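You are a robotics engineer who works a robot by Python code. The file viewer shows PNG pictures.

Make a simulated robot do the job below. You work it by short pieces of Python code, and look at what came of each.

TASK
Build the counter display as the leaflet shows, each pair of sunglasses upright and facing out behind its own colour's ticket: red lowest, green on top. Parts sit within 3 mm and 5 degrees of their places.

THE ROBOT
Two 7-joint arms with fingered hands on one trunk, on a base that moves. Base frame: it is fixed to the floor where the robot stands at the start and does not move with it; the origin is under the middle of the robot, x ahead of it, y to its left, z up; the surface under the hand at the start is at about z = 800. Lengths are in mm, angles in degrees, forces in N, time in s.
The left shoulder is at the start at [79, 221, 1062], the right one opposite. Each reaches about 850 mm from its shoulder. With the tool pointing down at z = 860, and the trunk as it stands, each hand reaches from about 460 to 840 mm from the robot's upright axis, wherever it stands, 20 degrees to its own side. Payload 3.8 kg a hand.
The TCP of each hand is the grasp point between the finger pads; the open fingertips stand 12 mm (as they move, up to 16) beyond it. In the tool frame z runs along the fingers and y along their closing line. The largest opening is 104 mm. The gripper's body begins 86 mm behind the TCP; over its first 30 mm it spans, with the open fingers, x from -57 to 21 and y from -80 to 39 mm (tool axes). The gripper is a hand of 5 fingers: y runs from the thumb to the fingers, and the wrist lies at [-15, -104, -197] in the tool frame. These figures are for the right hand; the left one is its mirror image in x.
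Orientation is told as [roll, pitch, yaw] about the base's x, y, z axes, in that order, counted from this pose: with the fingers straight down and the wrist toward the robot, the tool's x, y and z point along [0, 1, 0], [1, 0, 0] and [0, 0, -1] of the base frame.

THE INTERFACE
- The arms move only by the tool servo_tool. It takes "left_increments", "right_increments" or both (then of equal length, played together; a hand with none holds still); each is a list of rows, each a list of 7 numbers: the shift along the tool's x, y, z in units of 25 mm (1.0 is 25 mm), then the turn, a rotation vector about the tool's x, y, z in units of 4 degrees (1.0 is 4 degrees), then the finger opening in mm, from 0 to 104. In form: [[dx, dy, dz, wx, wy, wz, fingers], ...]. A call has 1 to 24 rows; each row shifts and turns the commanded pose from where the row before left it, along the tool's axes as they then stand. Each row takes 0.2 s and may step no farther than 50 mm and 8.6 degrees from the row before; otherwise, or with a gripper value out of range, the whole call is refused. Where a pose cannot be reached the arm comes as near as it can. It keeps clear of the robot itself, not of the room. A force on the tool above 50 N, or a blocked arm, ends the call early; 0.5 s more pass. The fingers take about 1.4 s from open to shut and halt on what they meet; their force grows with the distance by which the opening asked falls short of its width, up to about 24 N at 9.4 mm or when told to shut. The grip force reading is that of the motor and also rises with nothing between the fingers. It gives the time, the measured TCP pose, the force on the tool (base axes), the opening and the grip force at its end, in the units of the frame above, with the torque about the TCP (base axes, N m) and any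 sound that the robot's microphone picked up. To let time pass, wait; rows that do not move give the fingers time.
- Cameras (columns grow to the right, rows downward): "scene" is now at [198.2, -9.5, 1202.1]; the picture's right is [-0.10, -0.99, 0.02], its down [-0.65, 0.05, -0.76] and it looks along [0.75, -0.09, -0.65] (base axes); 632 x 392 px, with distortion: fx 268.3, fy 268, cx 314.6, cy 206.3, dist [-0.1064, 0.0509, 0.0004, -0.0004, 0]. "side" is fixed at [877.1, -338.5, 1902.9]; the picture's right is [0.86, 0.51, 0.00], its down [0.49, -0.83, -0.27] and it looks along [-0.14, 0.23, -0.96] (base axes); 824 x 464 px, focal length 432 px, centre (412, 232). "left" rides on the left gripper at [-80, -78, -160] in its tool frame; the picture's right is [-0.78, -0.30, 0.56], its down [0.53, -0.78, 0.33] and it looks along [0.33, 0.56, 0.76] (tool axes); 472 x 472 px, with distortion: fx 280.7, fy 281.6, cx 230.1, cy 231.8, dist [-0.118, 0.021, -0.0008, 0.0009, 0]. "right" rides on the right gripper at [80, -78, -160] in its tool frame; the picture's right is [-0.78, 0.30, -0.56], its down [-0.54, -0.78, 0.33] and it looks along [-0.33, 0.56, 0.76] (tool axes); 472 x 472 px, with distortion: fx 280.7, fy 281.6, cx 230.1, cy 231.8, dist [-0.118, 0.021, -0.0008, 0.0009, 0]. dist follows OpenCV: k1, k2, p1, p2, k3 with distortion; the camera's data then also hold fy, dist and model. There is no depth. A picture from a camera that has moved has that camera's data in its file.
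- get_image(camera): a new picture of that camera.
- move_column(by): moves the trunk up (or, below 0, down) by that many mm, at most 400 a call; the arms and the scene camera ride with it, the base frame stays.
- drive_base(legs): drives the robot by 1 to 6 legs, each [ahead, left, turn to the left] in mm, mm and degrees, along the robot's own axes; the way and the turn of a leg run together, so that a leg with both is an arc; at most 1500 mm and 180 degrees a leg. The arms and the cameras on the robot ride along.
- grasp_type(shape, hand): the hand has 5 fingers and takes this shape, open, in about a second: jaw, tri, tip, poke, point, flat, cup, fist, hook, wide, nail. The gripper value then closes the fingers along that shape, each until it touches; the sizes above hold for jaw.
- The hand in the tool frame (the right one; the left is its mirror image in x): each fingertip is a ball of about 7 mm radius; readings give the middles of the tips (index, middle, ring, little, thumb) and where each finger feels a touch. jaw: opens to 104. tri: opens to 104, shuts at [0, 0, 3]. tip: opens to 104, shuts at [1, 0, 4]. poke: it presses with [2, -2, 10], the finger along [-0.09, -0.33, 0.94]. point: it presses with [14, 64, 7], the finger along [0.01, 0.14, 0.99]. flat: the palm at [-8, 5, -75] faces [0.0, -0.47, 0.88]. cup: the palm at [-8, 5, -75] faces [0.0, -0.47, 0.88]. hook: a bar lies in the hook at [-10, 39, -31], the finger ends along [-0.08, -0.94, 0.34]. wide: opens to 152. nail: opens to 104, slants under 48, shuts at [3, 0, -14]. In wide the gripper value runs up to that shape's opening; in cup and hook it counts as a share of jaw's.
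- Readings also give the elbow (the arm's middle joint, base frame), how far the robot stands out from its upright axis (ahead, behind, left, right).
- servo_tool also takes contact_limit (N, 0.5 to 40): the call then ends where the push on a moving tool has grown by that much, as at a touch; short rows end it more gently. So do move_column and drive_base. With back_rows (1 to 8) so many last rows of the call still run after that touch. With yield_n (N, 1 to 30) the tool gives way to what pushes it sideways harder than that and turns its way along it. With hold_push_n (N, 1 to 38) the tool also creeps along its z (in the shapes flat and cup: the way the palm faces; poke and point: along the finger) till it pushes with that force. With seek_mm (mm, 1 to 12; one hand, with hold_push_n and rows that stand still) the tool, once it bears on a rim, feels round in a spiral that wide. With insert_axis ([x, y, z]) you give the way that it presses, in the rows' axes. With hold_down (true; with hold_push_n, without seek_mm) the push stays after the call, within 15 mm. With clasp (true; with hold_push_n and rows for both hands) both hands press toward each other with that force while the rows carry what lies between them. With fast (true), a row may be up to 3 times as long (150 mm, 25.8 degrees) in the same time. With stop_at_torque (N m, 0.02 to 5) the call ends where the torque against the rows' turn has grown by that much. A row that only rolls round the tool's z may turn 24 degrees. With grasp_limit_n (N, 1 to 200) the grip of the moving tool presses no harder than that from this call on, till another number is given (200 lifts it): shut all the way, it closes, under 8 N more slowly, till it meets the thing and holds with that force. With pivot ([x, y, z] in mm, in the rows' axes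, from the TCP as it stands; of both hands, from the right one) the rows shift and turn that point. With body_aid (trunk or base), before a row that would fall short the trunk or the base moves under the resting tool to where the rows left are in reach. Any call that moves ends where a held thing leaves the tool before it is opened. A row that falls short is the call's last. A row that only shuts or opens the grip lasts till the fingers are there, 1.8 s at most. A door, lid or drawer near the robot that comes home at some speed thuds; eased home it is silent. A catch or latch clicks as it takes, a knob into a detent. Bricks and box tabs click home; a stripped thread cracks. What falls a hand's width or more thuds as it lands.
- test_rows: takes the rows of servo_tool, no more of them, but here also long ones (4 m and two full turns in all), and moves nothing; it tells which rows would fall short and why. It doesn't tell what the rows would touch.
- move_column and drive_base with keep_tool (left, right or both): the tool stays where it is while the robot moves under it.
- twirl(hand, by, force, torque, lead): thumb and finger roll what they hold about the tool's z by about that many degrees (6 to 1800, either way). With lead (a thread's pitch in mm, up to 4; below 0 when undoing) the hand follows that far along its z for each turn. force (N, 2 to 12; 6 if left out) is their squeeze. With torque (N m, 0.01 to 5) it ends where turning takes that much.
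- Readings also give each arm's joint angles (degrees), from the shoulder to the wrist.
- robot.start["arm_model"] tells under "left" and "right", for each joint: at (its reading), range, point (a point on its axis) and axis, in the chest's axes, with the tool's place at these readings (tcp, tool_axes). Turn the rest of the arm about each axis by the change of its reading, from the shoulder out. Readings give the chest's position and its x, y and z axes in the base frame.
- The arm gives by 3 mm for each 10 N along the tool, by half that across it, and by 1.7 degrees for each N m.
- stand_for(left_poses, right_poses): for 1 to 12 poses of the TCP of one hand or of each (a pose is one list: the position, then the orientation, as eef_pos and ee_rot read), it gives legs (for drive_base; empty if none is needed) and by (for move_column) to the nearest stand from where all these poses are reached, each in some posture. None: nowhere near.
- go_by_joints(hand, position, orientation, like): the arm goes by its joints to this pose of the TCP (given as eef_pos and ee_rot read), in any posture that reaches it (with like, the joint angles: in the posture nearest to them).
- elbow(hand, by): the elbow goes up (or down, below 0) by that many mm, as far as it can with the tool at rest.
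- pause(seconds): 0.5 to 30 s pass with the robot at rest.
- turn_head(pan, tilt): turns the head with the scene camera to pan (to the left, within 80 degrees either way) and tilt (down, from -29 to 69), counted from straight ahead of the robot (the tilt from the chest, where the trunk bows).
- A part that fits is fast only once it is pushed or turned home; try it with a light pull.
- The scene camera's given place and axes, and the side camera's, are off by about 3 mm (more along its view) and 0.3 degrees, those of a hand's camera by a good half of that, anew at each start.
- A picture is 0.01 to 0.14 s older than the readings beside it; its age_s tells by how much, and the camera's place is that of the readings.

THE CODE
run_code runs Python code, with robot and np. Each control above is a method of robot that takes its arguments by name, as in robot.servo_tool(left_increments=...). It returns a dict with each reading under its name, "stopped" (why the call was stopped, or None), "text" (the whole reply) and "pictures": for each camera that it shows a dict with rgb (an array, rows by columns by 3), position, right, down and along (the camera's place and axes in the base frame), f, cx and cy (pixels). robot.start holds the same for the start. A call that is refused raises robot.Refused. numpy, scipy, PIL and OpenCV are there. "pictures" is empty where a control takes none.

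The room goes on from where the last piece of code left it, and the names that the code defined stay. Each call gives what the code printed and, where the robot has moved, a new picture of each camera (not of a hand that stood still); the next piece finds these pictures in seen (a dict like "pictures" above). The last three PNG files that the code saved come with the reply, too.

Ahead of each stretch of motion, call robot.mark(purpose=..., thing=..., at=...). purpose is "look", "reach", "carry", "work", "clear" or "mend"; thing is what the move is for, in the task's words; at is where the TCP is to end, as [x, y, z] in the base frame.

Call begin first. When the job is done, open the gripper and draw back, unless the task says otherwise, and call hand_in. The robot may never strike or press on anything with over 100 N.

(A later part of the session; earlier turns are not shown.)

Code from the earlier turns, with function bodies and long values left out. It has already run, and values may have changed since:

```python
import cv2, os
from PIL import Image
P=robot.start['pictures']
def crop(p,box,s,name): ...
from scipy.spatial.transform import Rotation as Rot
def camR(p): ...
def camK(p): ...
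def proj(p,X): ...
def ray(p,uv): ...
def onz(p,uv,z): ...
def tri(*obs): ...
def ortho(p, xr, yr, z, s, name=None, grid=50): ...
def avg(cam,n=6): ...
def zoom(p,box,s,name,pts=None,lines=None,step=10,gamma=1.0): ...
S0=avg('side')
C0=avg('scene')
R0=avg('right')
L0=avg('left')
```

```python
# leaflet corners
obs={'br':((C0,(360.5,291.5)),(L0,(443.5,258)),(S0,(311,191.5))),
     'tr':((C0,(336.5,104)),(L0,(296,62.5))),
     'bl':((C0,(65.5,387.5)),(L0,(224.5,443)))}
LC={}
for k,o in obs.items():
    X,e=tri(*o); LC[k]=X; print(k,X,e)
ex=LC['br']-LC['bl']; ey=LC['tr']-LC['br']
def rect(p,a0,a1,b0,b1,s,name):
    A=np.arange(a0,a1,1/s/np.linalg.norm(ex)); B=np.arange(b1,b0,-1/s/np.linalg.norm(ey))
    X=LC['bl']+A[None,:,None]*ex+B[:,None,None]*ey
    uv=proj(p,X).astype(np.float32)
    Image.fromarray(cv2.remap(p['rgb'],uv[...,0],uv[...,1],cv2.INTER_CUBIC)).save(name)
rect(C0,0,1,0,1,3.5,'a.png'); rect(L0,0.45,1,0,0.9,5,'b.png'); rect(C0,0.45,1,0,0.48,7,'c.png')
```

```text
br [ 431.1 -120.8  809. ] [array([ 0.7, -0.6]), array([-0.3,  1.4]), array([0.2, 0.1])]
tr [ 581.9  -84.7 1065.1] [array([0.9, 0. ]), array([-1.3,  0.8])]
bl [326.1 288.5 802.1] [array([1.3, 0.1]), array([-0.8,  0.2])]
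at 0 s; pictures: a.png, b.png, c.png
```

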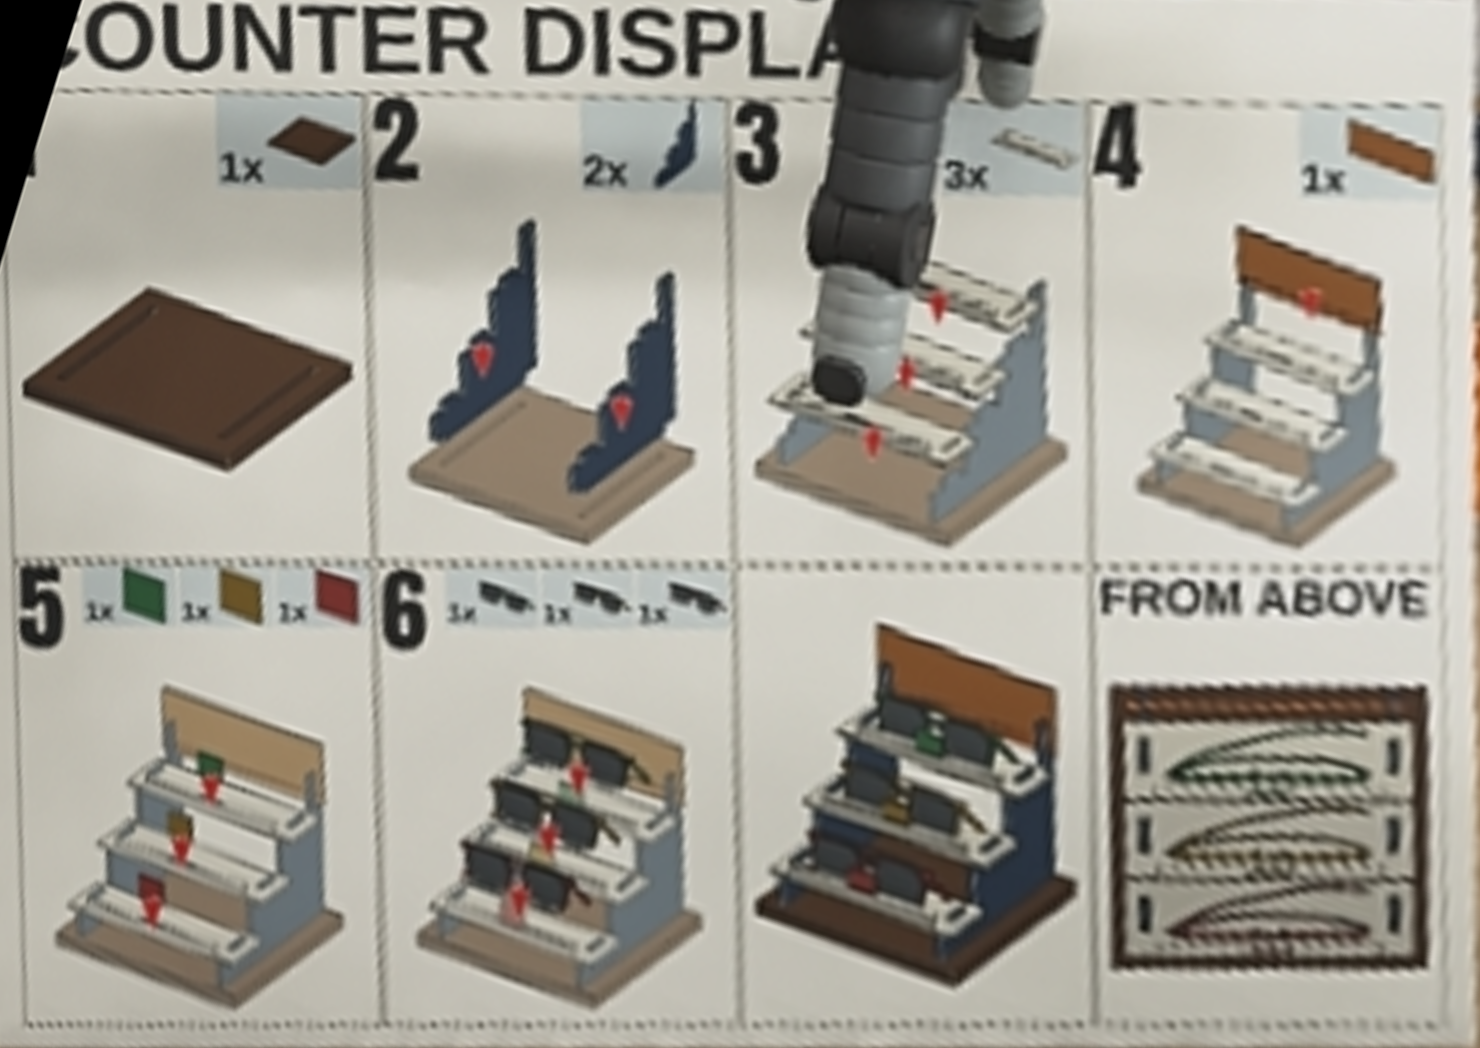

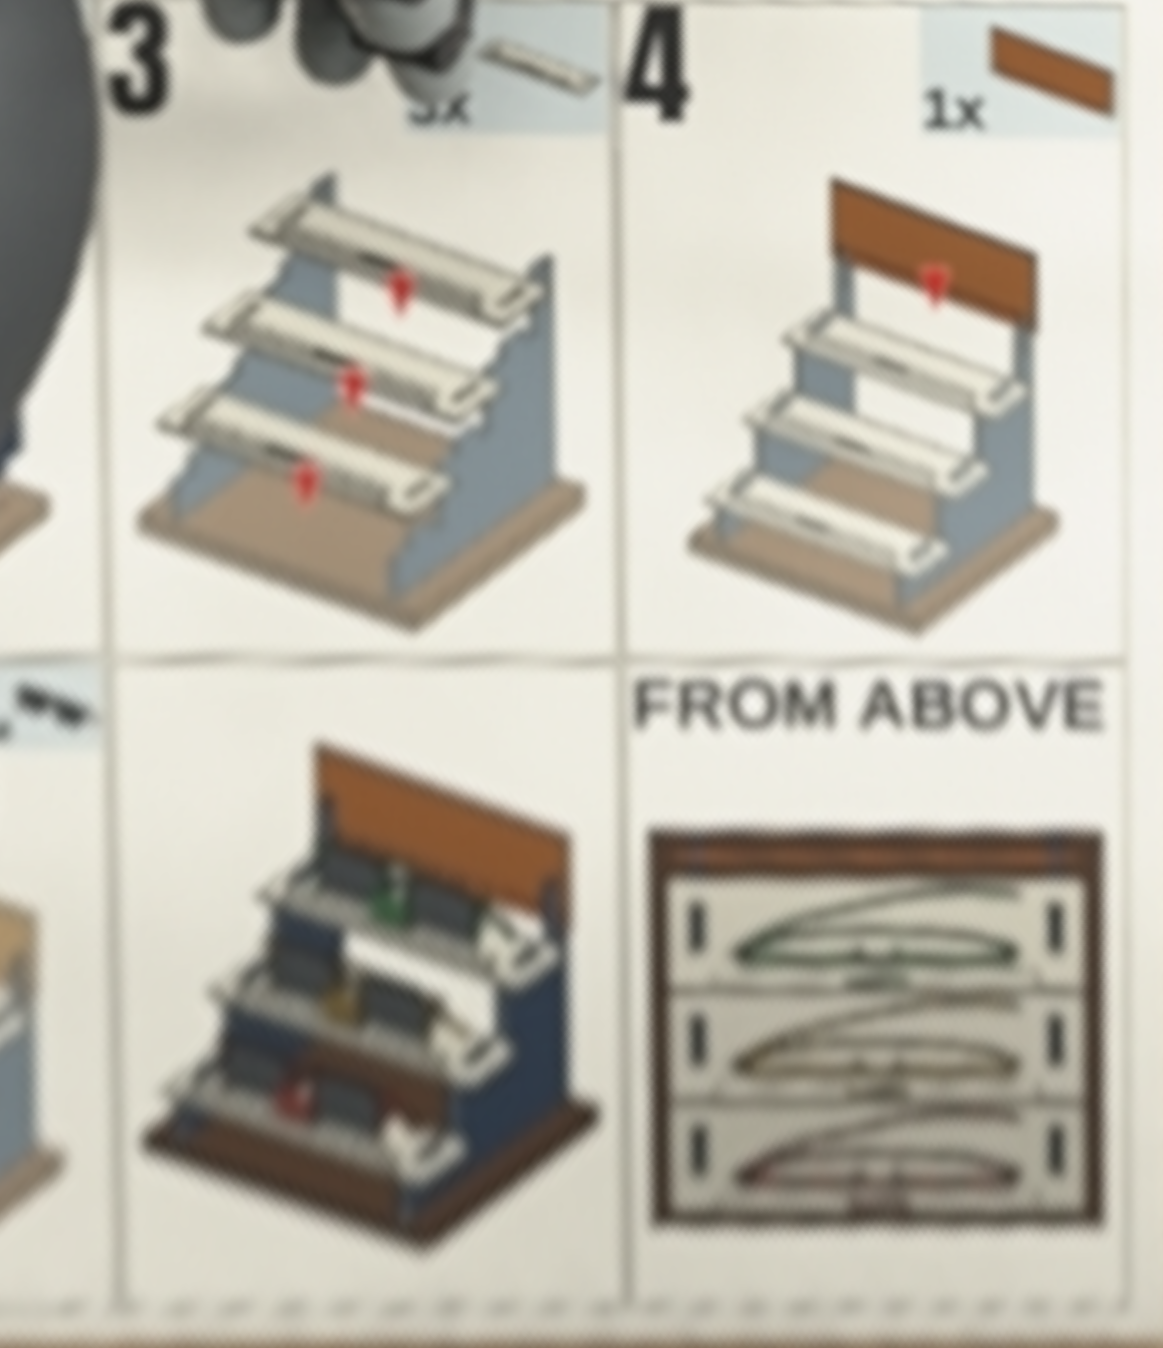

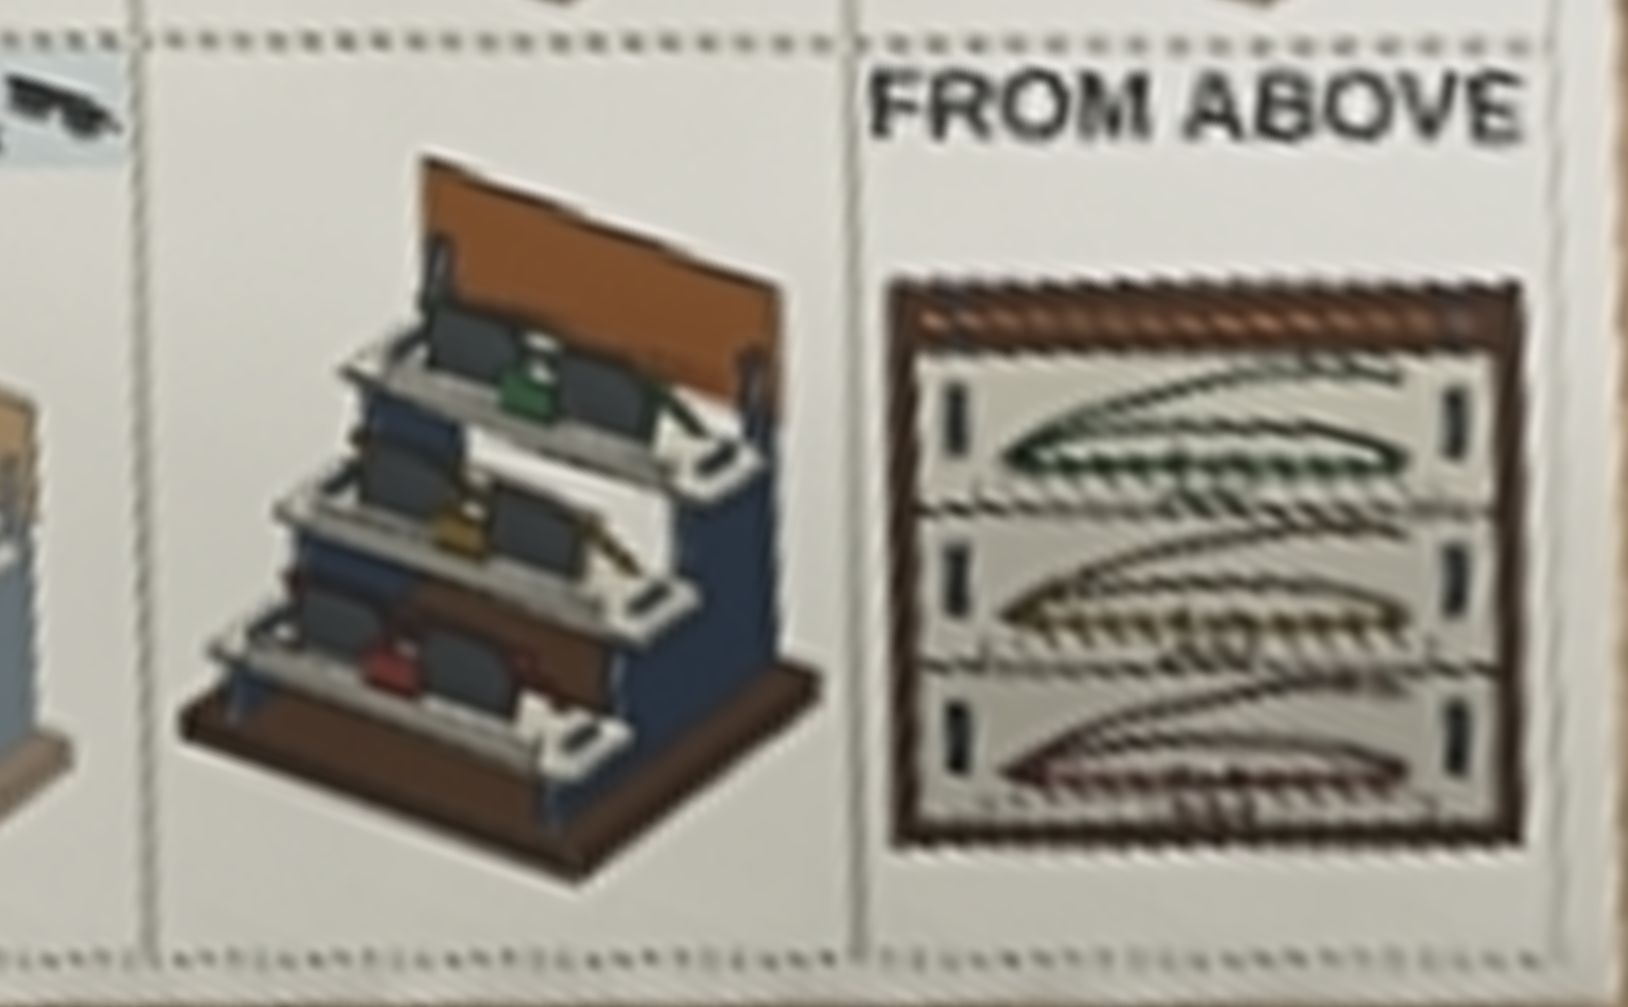

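```python
TH=13.8
def Rz(a): return Rot.from_euler('z',a,degrees=True).as_matrix()
RT=Rz(TH)
def T2B(X): return np.asarray(X,float)@RT.T
def B2T(X): return np.asarray(X,float)@RT
def camT(p):
    q=dict(p)
    for k in ('position','right','down','along'): q[k]=B2T(p[k])
    return q
S0t,C0t,R0t,L0t=map(camT,(S0,C0,R0,L0))
a=ortho(S0t,(340,720),(-780,-300),812,3,'a.png',grid=20)
a=ortho(R0t,(340,720),(-780,-300),812,3,'b.png',grid=20)
a=ortho(C0t,(340,720),(-780,-300),812,3,'c.png',grid=20)
```

```text
at 0 s; pictures: a.png, b.png, c.png
```

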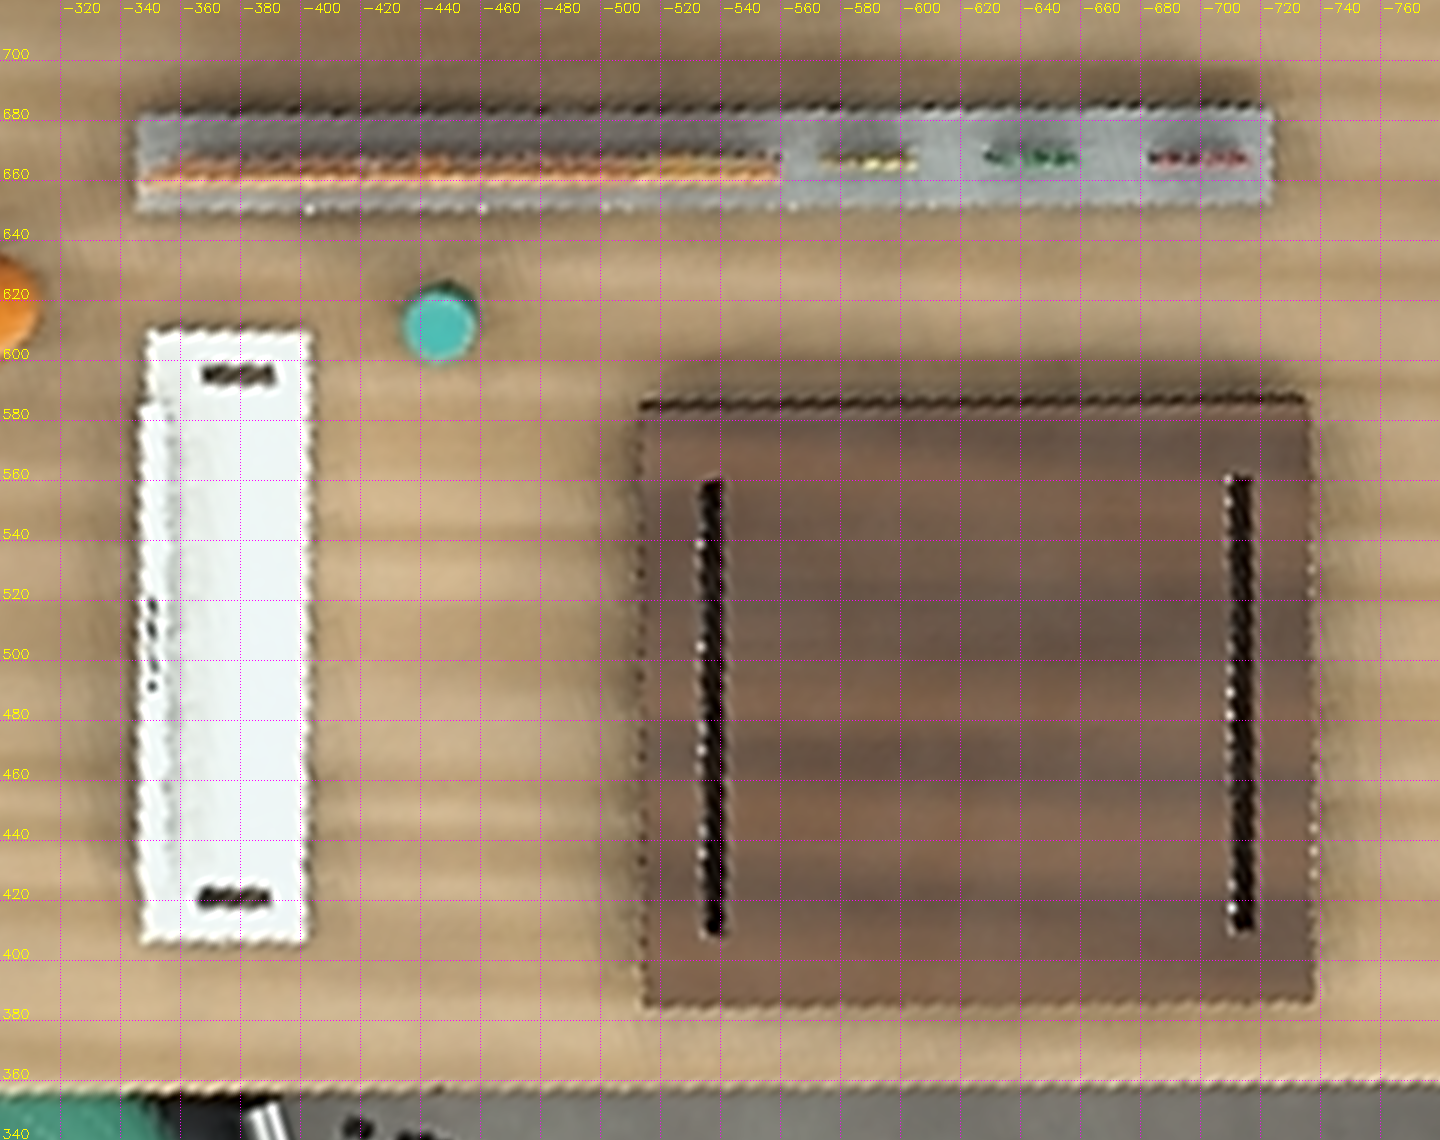

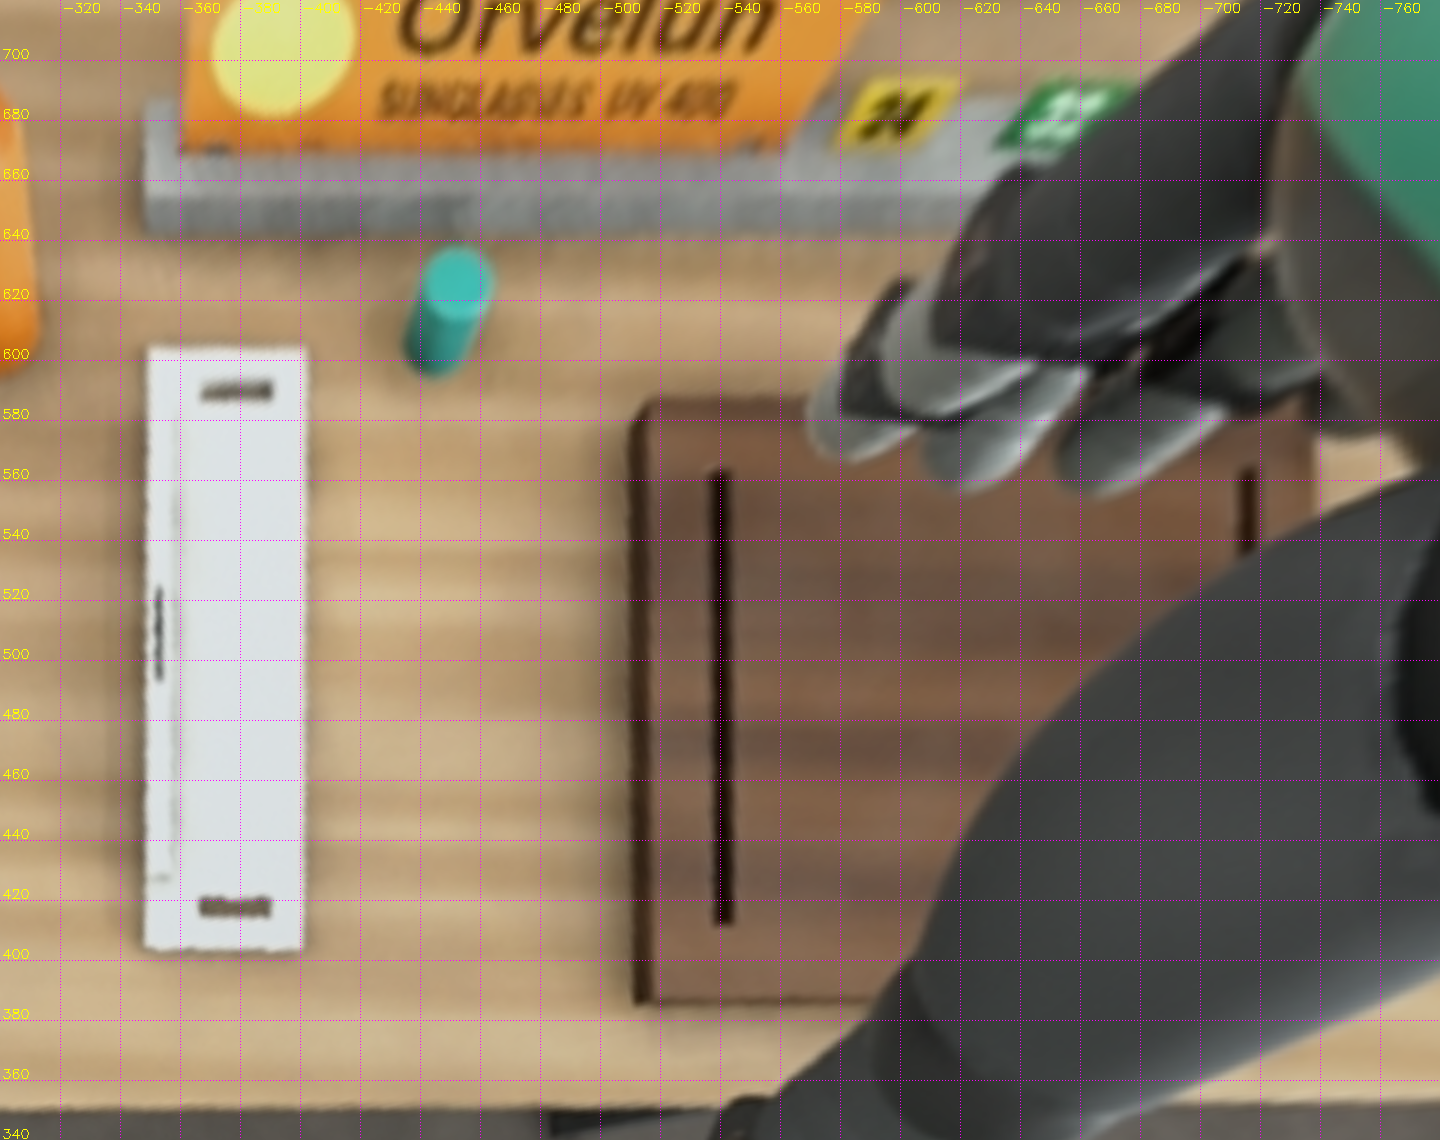

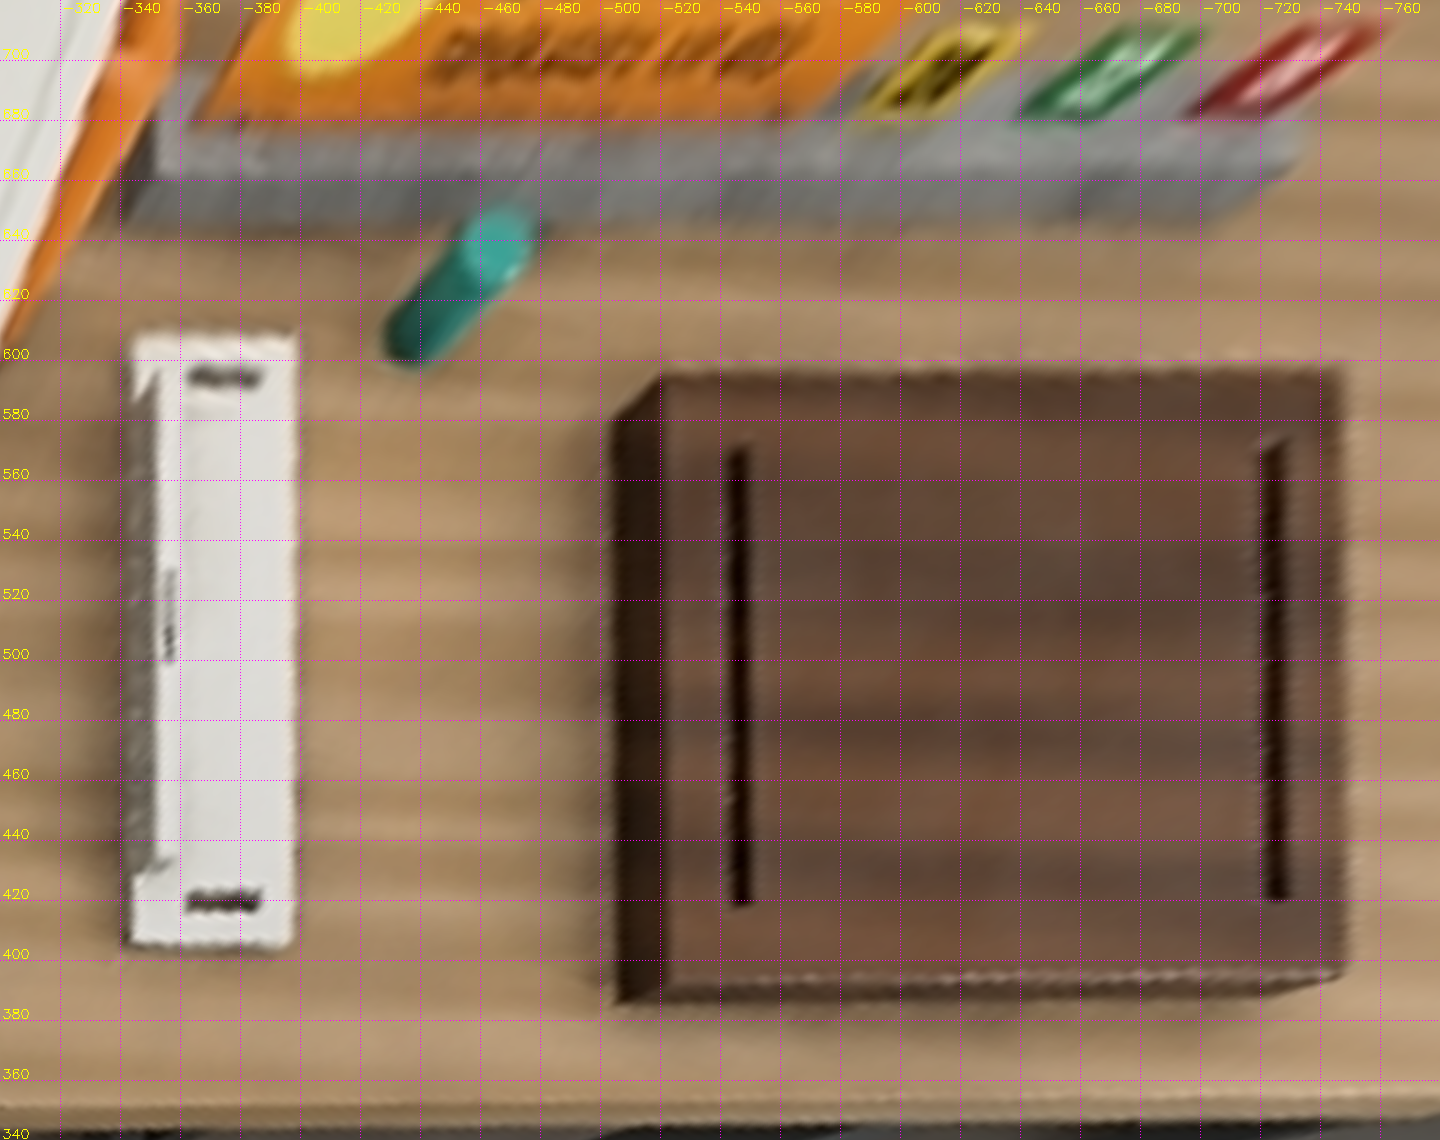

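```python
zoom(S0t,(385,170,495,245),13,'a.png',step=5)
zoom(R0t,(0,0,140,120),10,'b.png',step=10)
zoom(S0t,(430,195,560,315),11,'c.png',step=5)
```

```text
at 0 s; pictures: a.png, b.png, c.png
```

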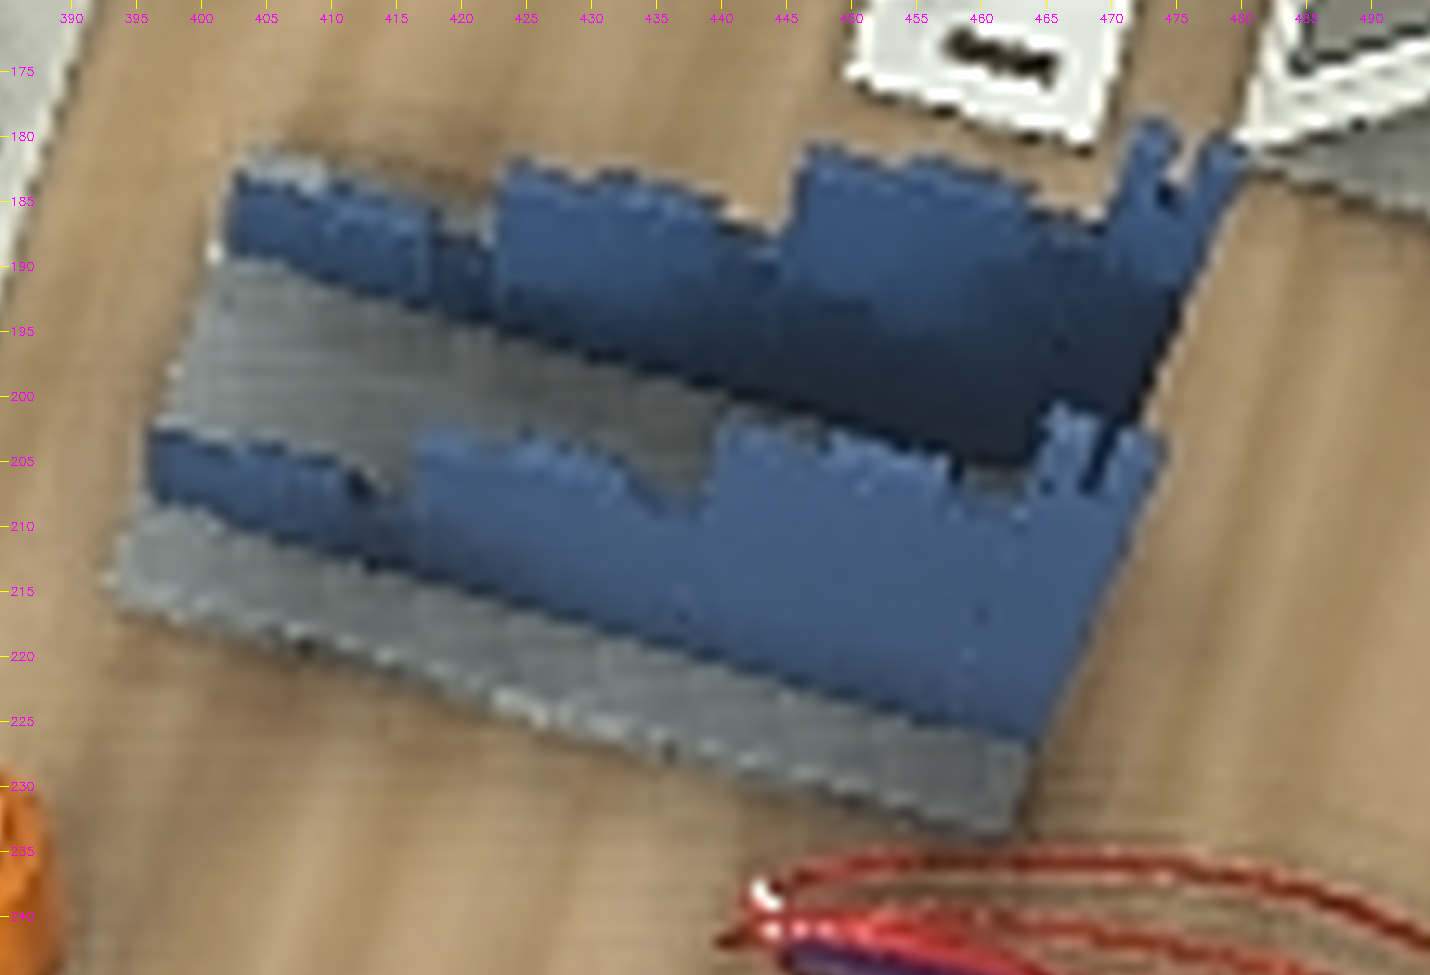

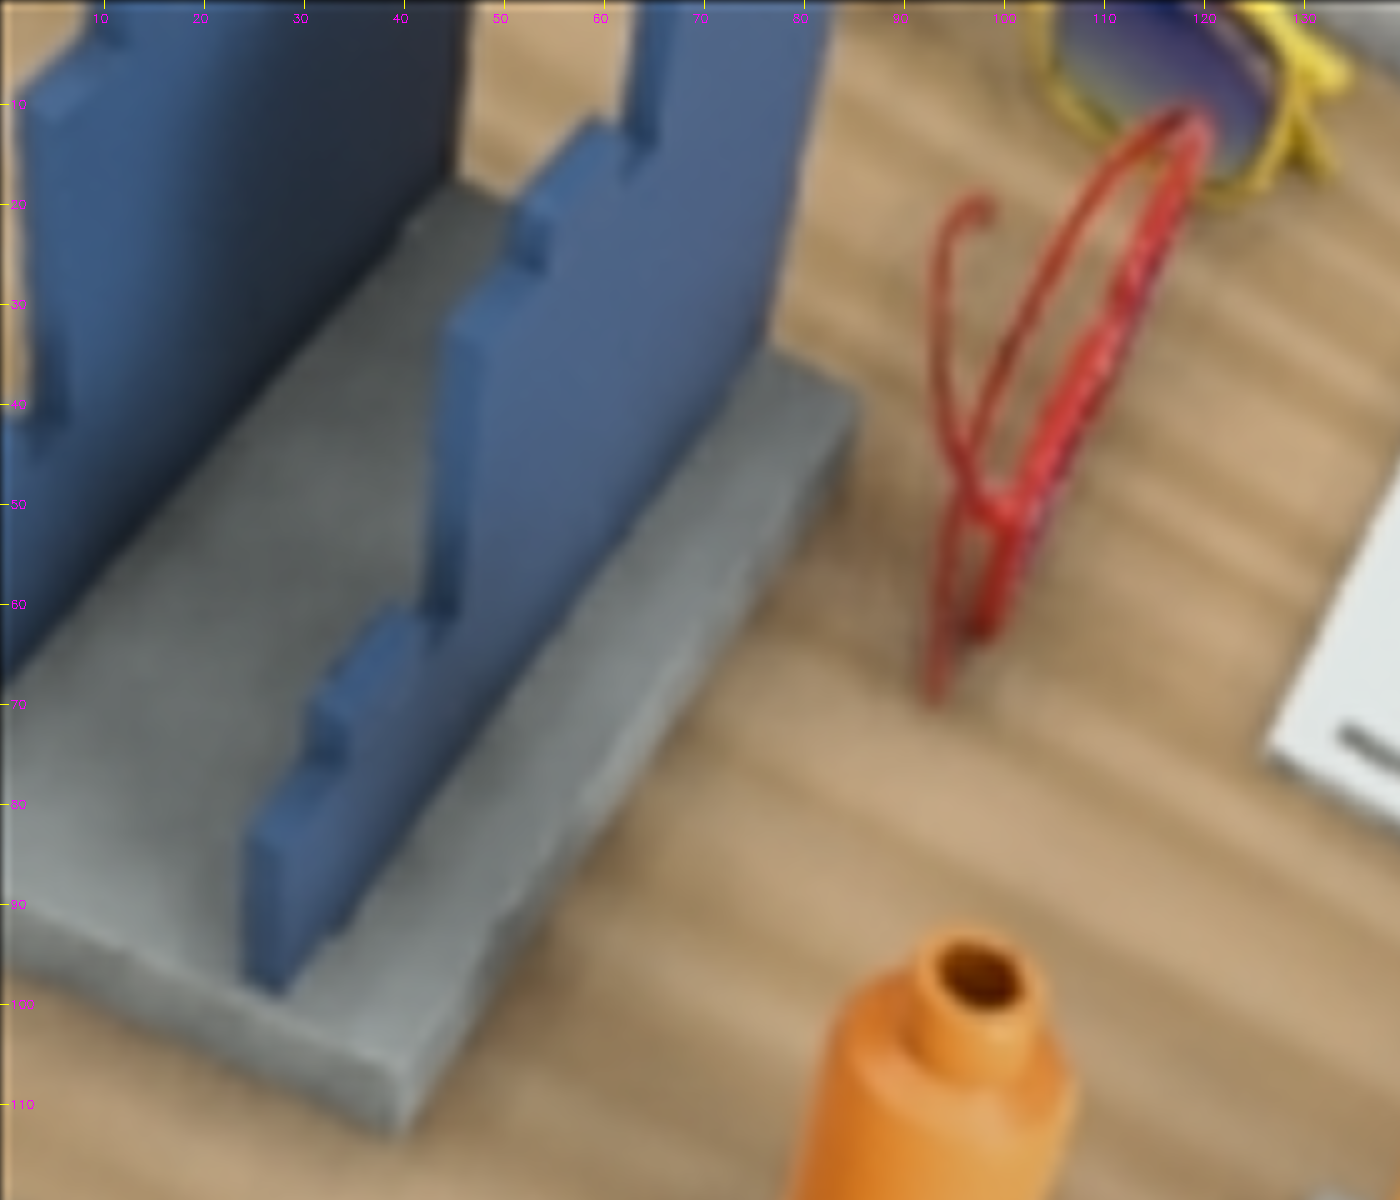

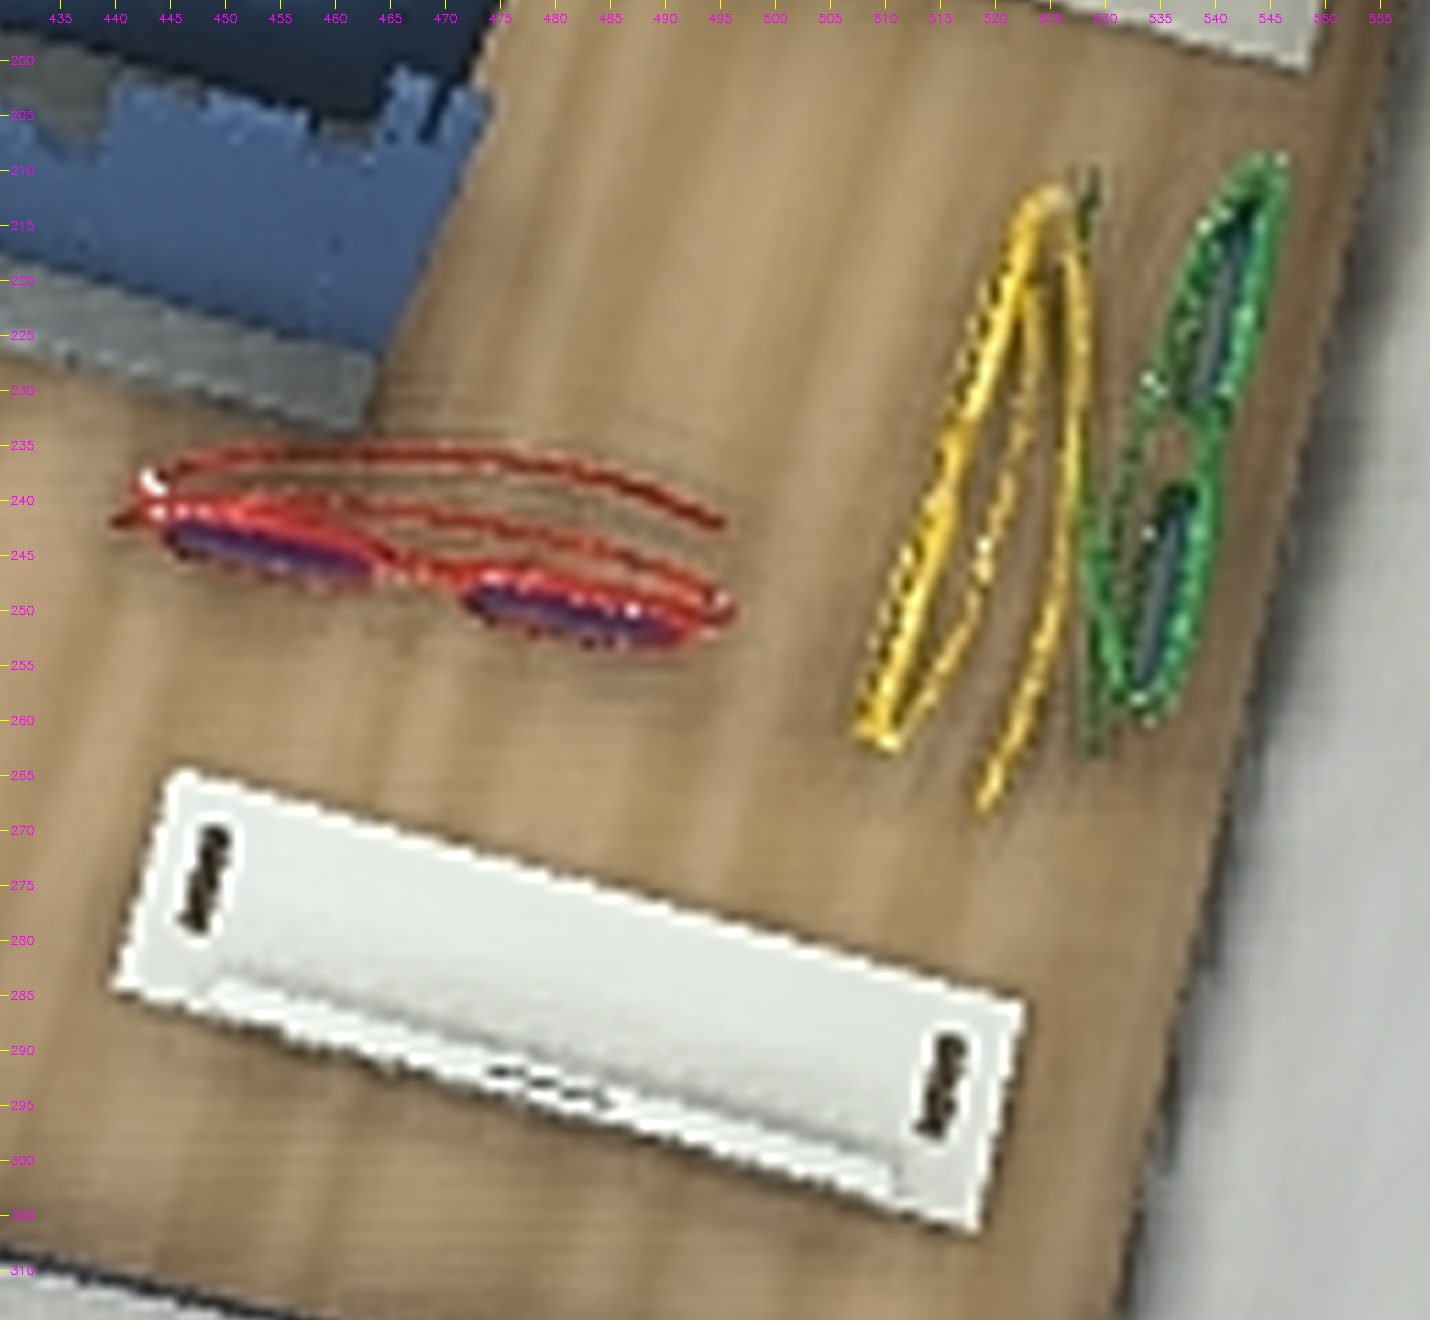

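```python
print(tri((S0t,(396,207.7)),(R0t,(27.3,99.3))))
print(tri((S0t,(463.8,226.5)),(R0t,(76.3,34.3))))
print(tri((S0t,(416.5,204.3)),(R0t,(48,33.5))))
print(tri((S0t,(392.5,216)),(R0t,(39.5,106))))
print(tri((S0t,(462,233.8)),(R0t,(85.5,39.5))))
print(onz(S0t,[(402,188.5),(472.5,207.5),(396,207.7),(463.8,226.5)],816))
print(tri((S0t,(466,201.3)),(L0t,(204.5,66.5)),(C0t,(280.5,96))))
print(tri((S0t,(473,179)),(L0t,(182.5,92)),(C0t,(256.5,98.5))))
def planeview(p,o,ea,eb,ar,br,s,name=None,grid=10):
    A=np.arange(ar[0],ar[1],1/s); B=np.arange(br[1],br[0],-1/s)
    X=np.array(o,float)+A[None,:,None]*np.array(ea,float)+B[:,None,None]*np.array(eb,float)
    uv=proj(p,X).astype(np.float32)
    im=cv2.remap(p['rgb'],uv[...,0],uv[...,1],cv2.INTER_CUBIC).copy()
    if grid:
        for b in range(int(np.ceil(br[0]/grid))*grid,int(br[1]),grid):
            r=int(round((br[1]-b)*s)); im[r:r+1,::4]=(255,0,255); cv2.putText(im,str(b),(2,r-2),0,0.4,(255,255,0),1)
        for a in range(int(np.ceil(ar[0]/grid))*grid,int(ar[1]),grid):
            c=int(round((a-ar[0])*s)); im[::4,c:c+1]=(255,0,255); cv2.putText(im,str(a),(c+2,12),0,0.4,(255,255,0),1)
    if name: Image.fromarray(im).save(name)
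    return im
planeview(S0t,(0,-190,0),(1,0,0),(0,0,1),(600,840),(790,1040),5,'a.png')
planeview(R0t,(0,-190,0),(1,0,0),(0,0,1),(600,840),(790,1040),5,'b.png');
```

```text
(array([ 623.7, -200.7,  817.7]), [array([-0.1,  0.3]), array([-0.6, -0.4])])
(array([ 809.1, -199.3,  816.3]), [array([-0.2,  0.8]), array([-1.1, -0.9])])
(array([ 679.9, -201.2,  895.2]), [array([-0. ,  0.2]), array([-0.3, -0.2])])
(array([ 621.6, -222.3,  817.2]), [array([ 0.2, -0.7]), array([1.3, 0.8])])
(array([ 809.8, -217.9,  815. ]), [array([-0.1,  0.2]), array([-0.3, -0.3])])
[[ 622.5 -142.7  816. ]
 [ 817.5 -139.5  816. ]
 [ 623.4 -199.3  816. ]
 [ 809.1 -197.   816. ]]
(array([ 792.9, -197.1, 1003. ]), [array([ 0.5, -0.4]), array([-0.1,  2.1]), array([ 1.5, -0.8])])
(array([ 793.9, -142.4, 1002.7]), [array([0.3, 0. ]), array([-0.3,  2.2]), array([ 1.3, -0.9])])
at 0 s; pictures: a.png, b.png
```

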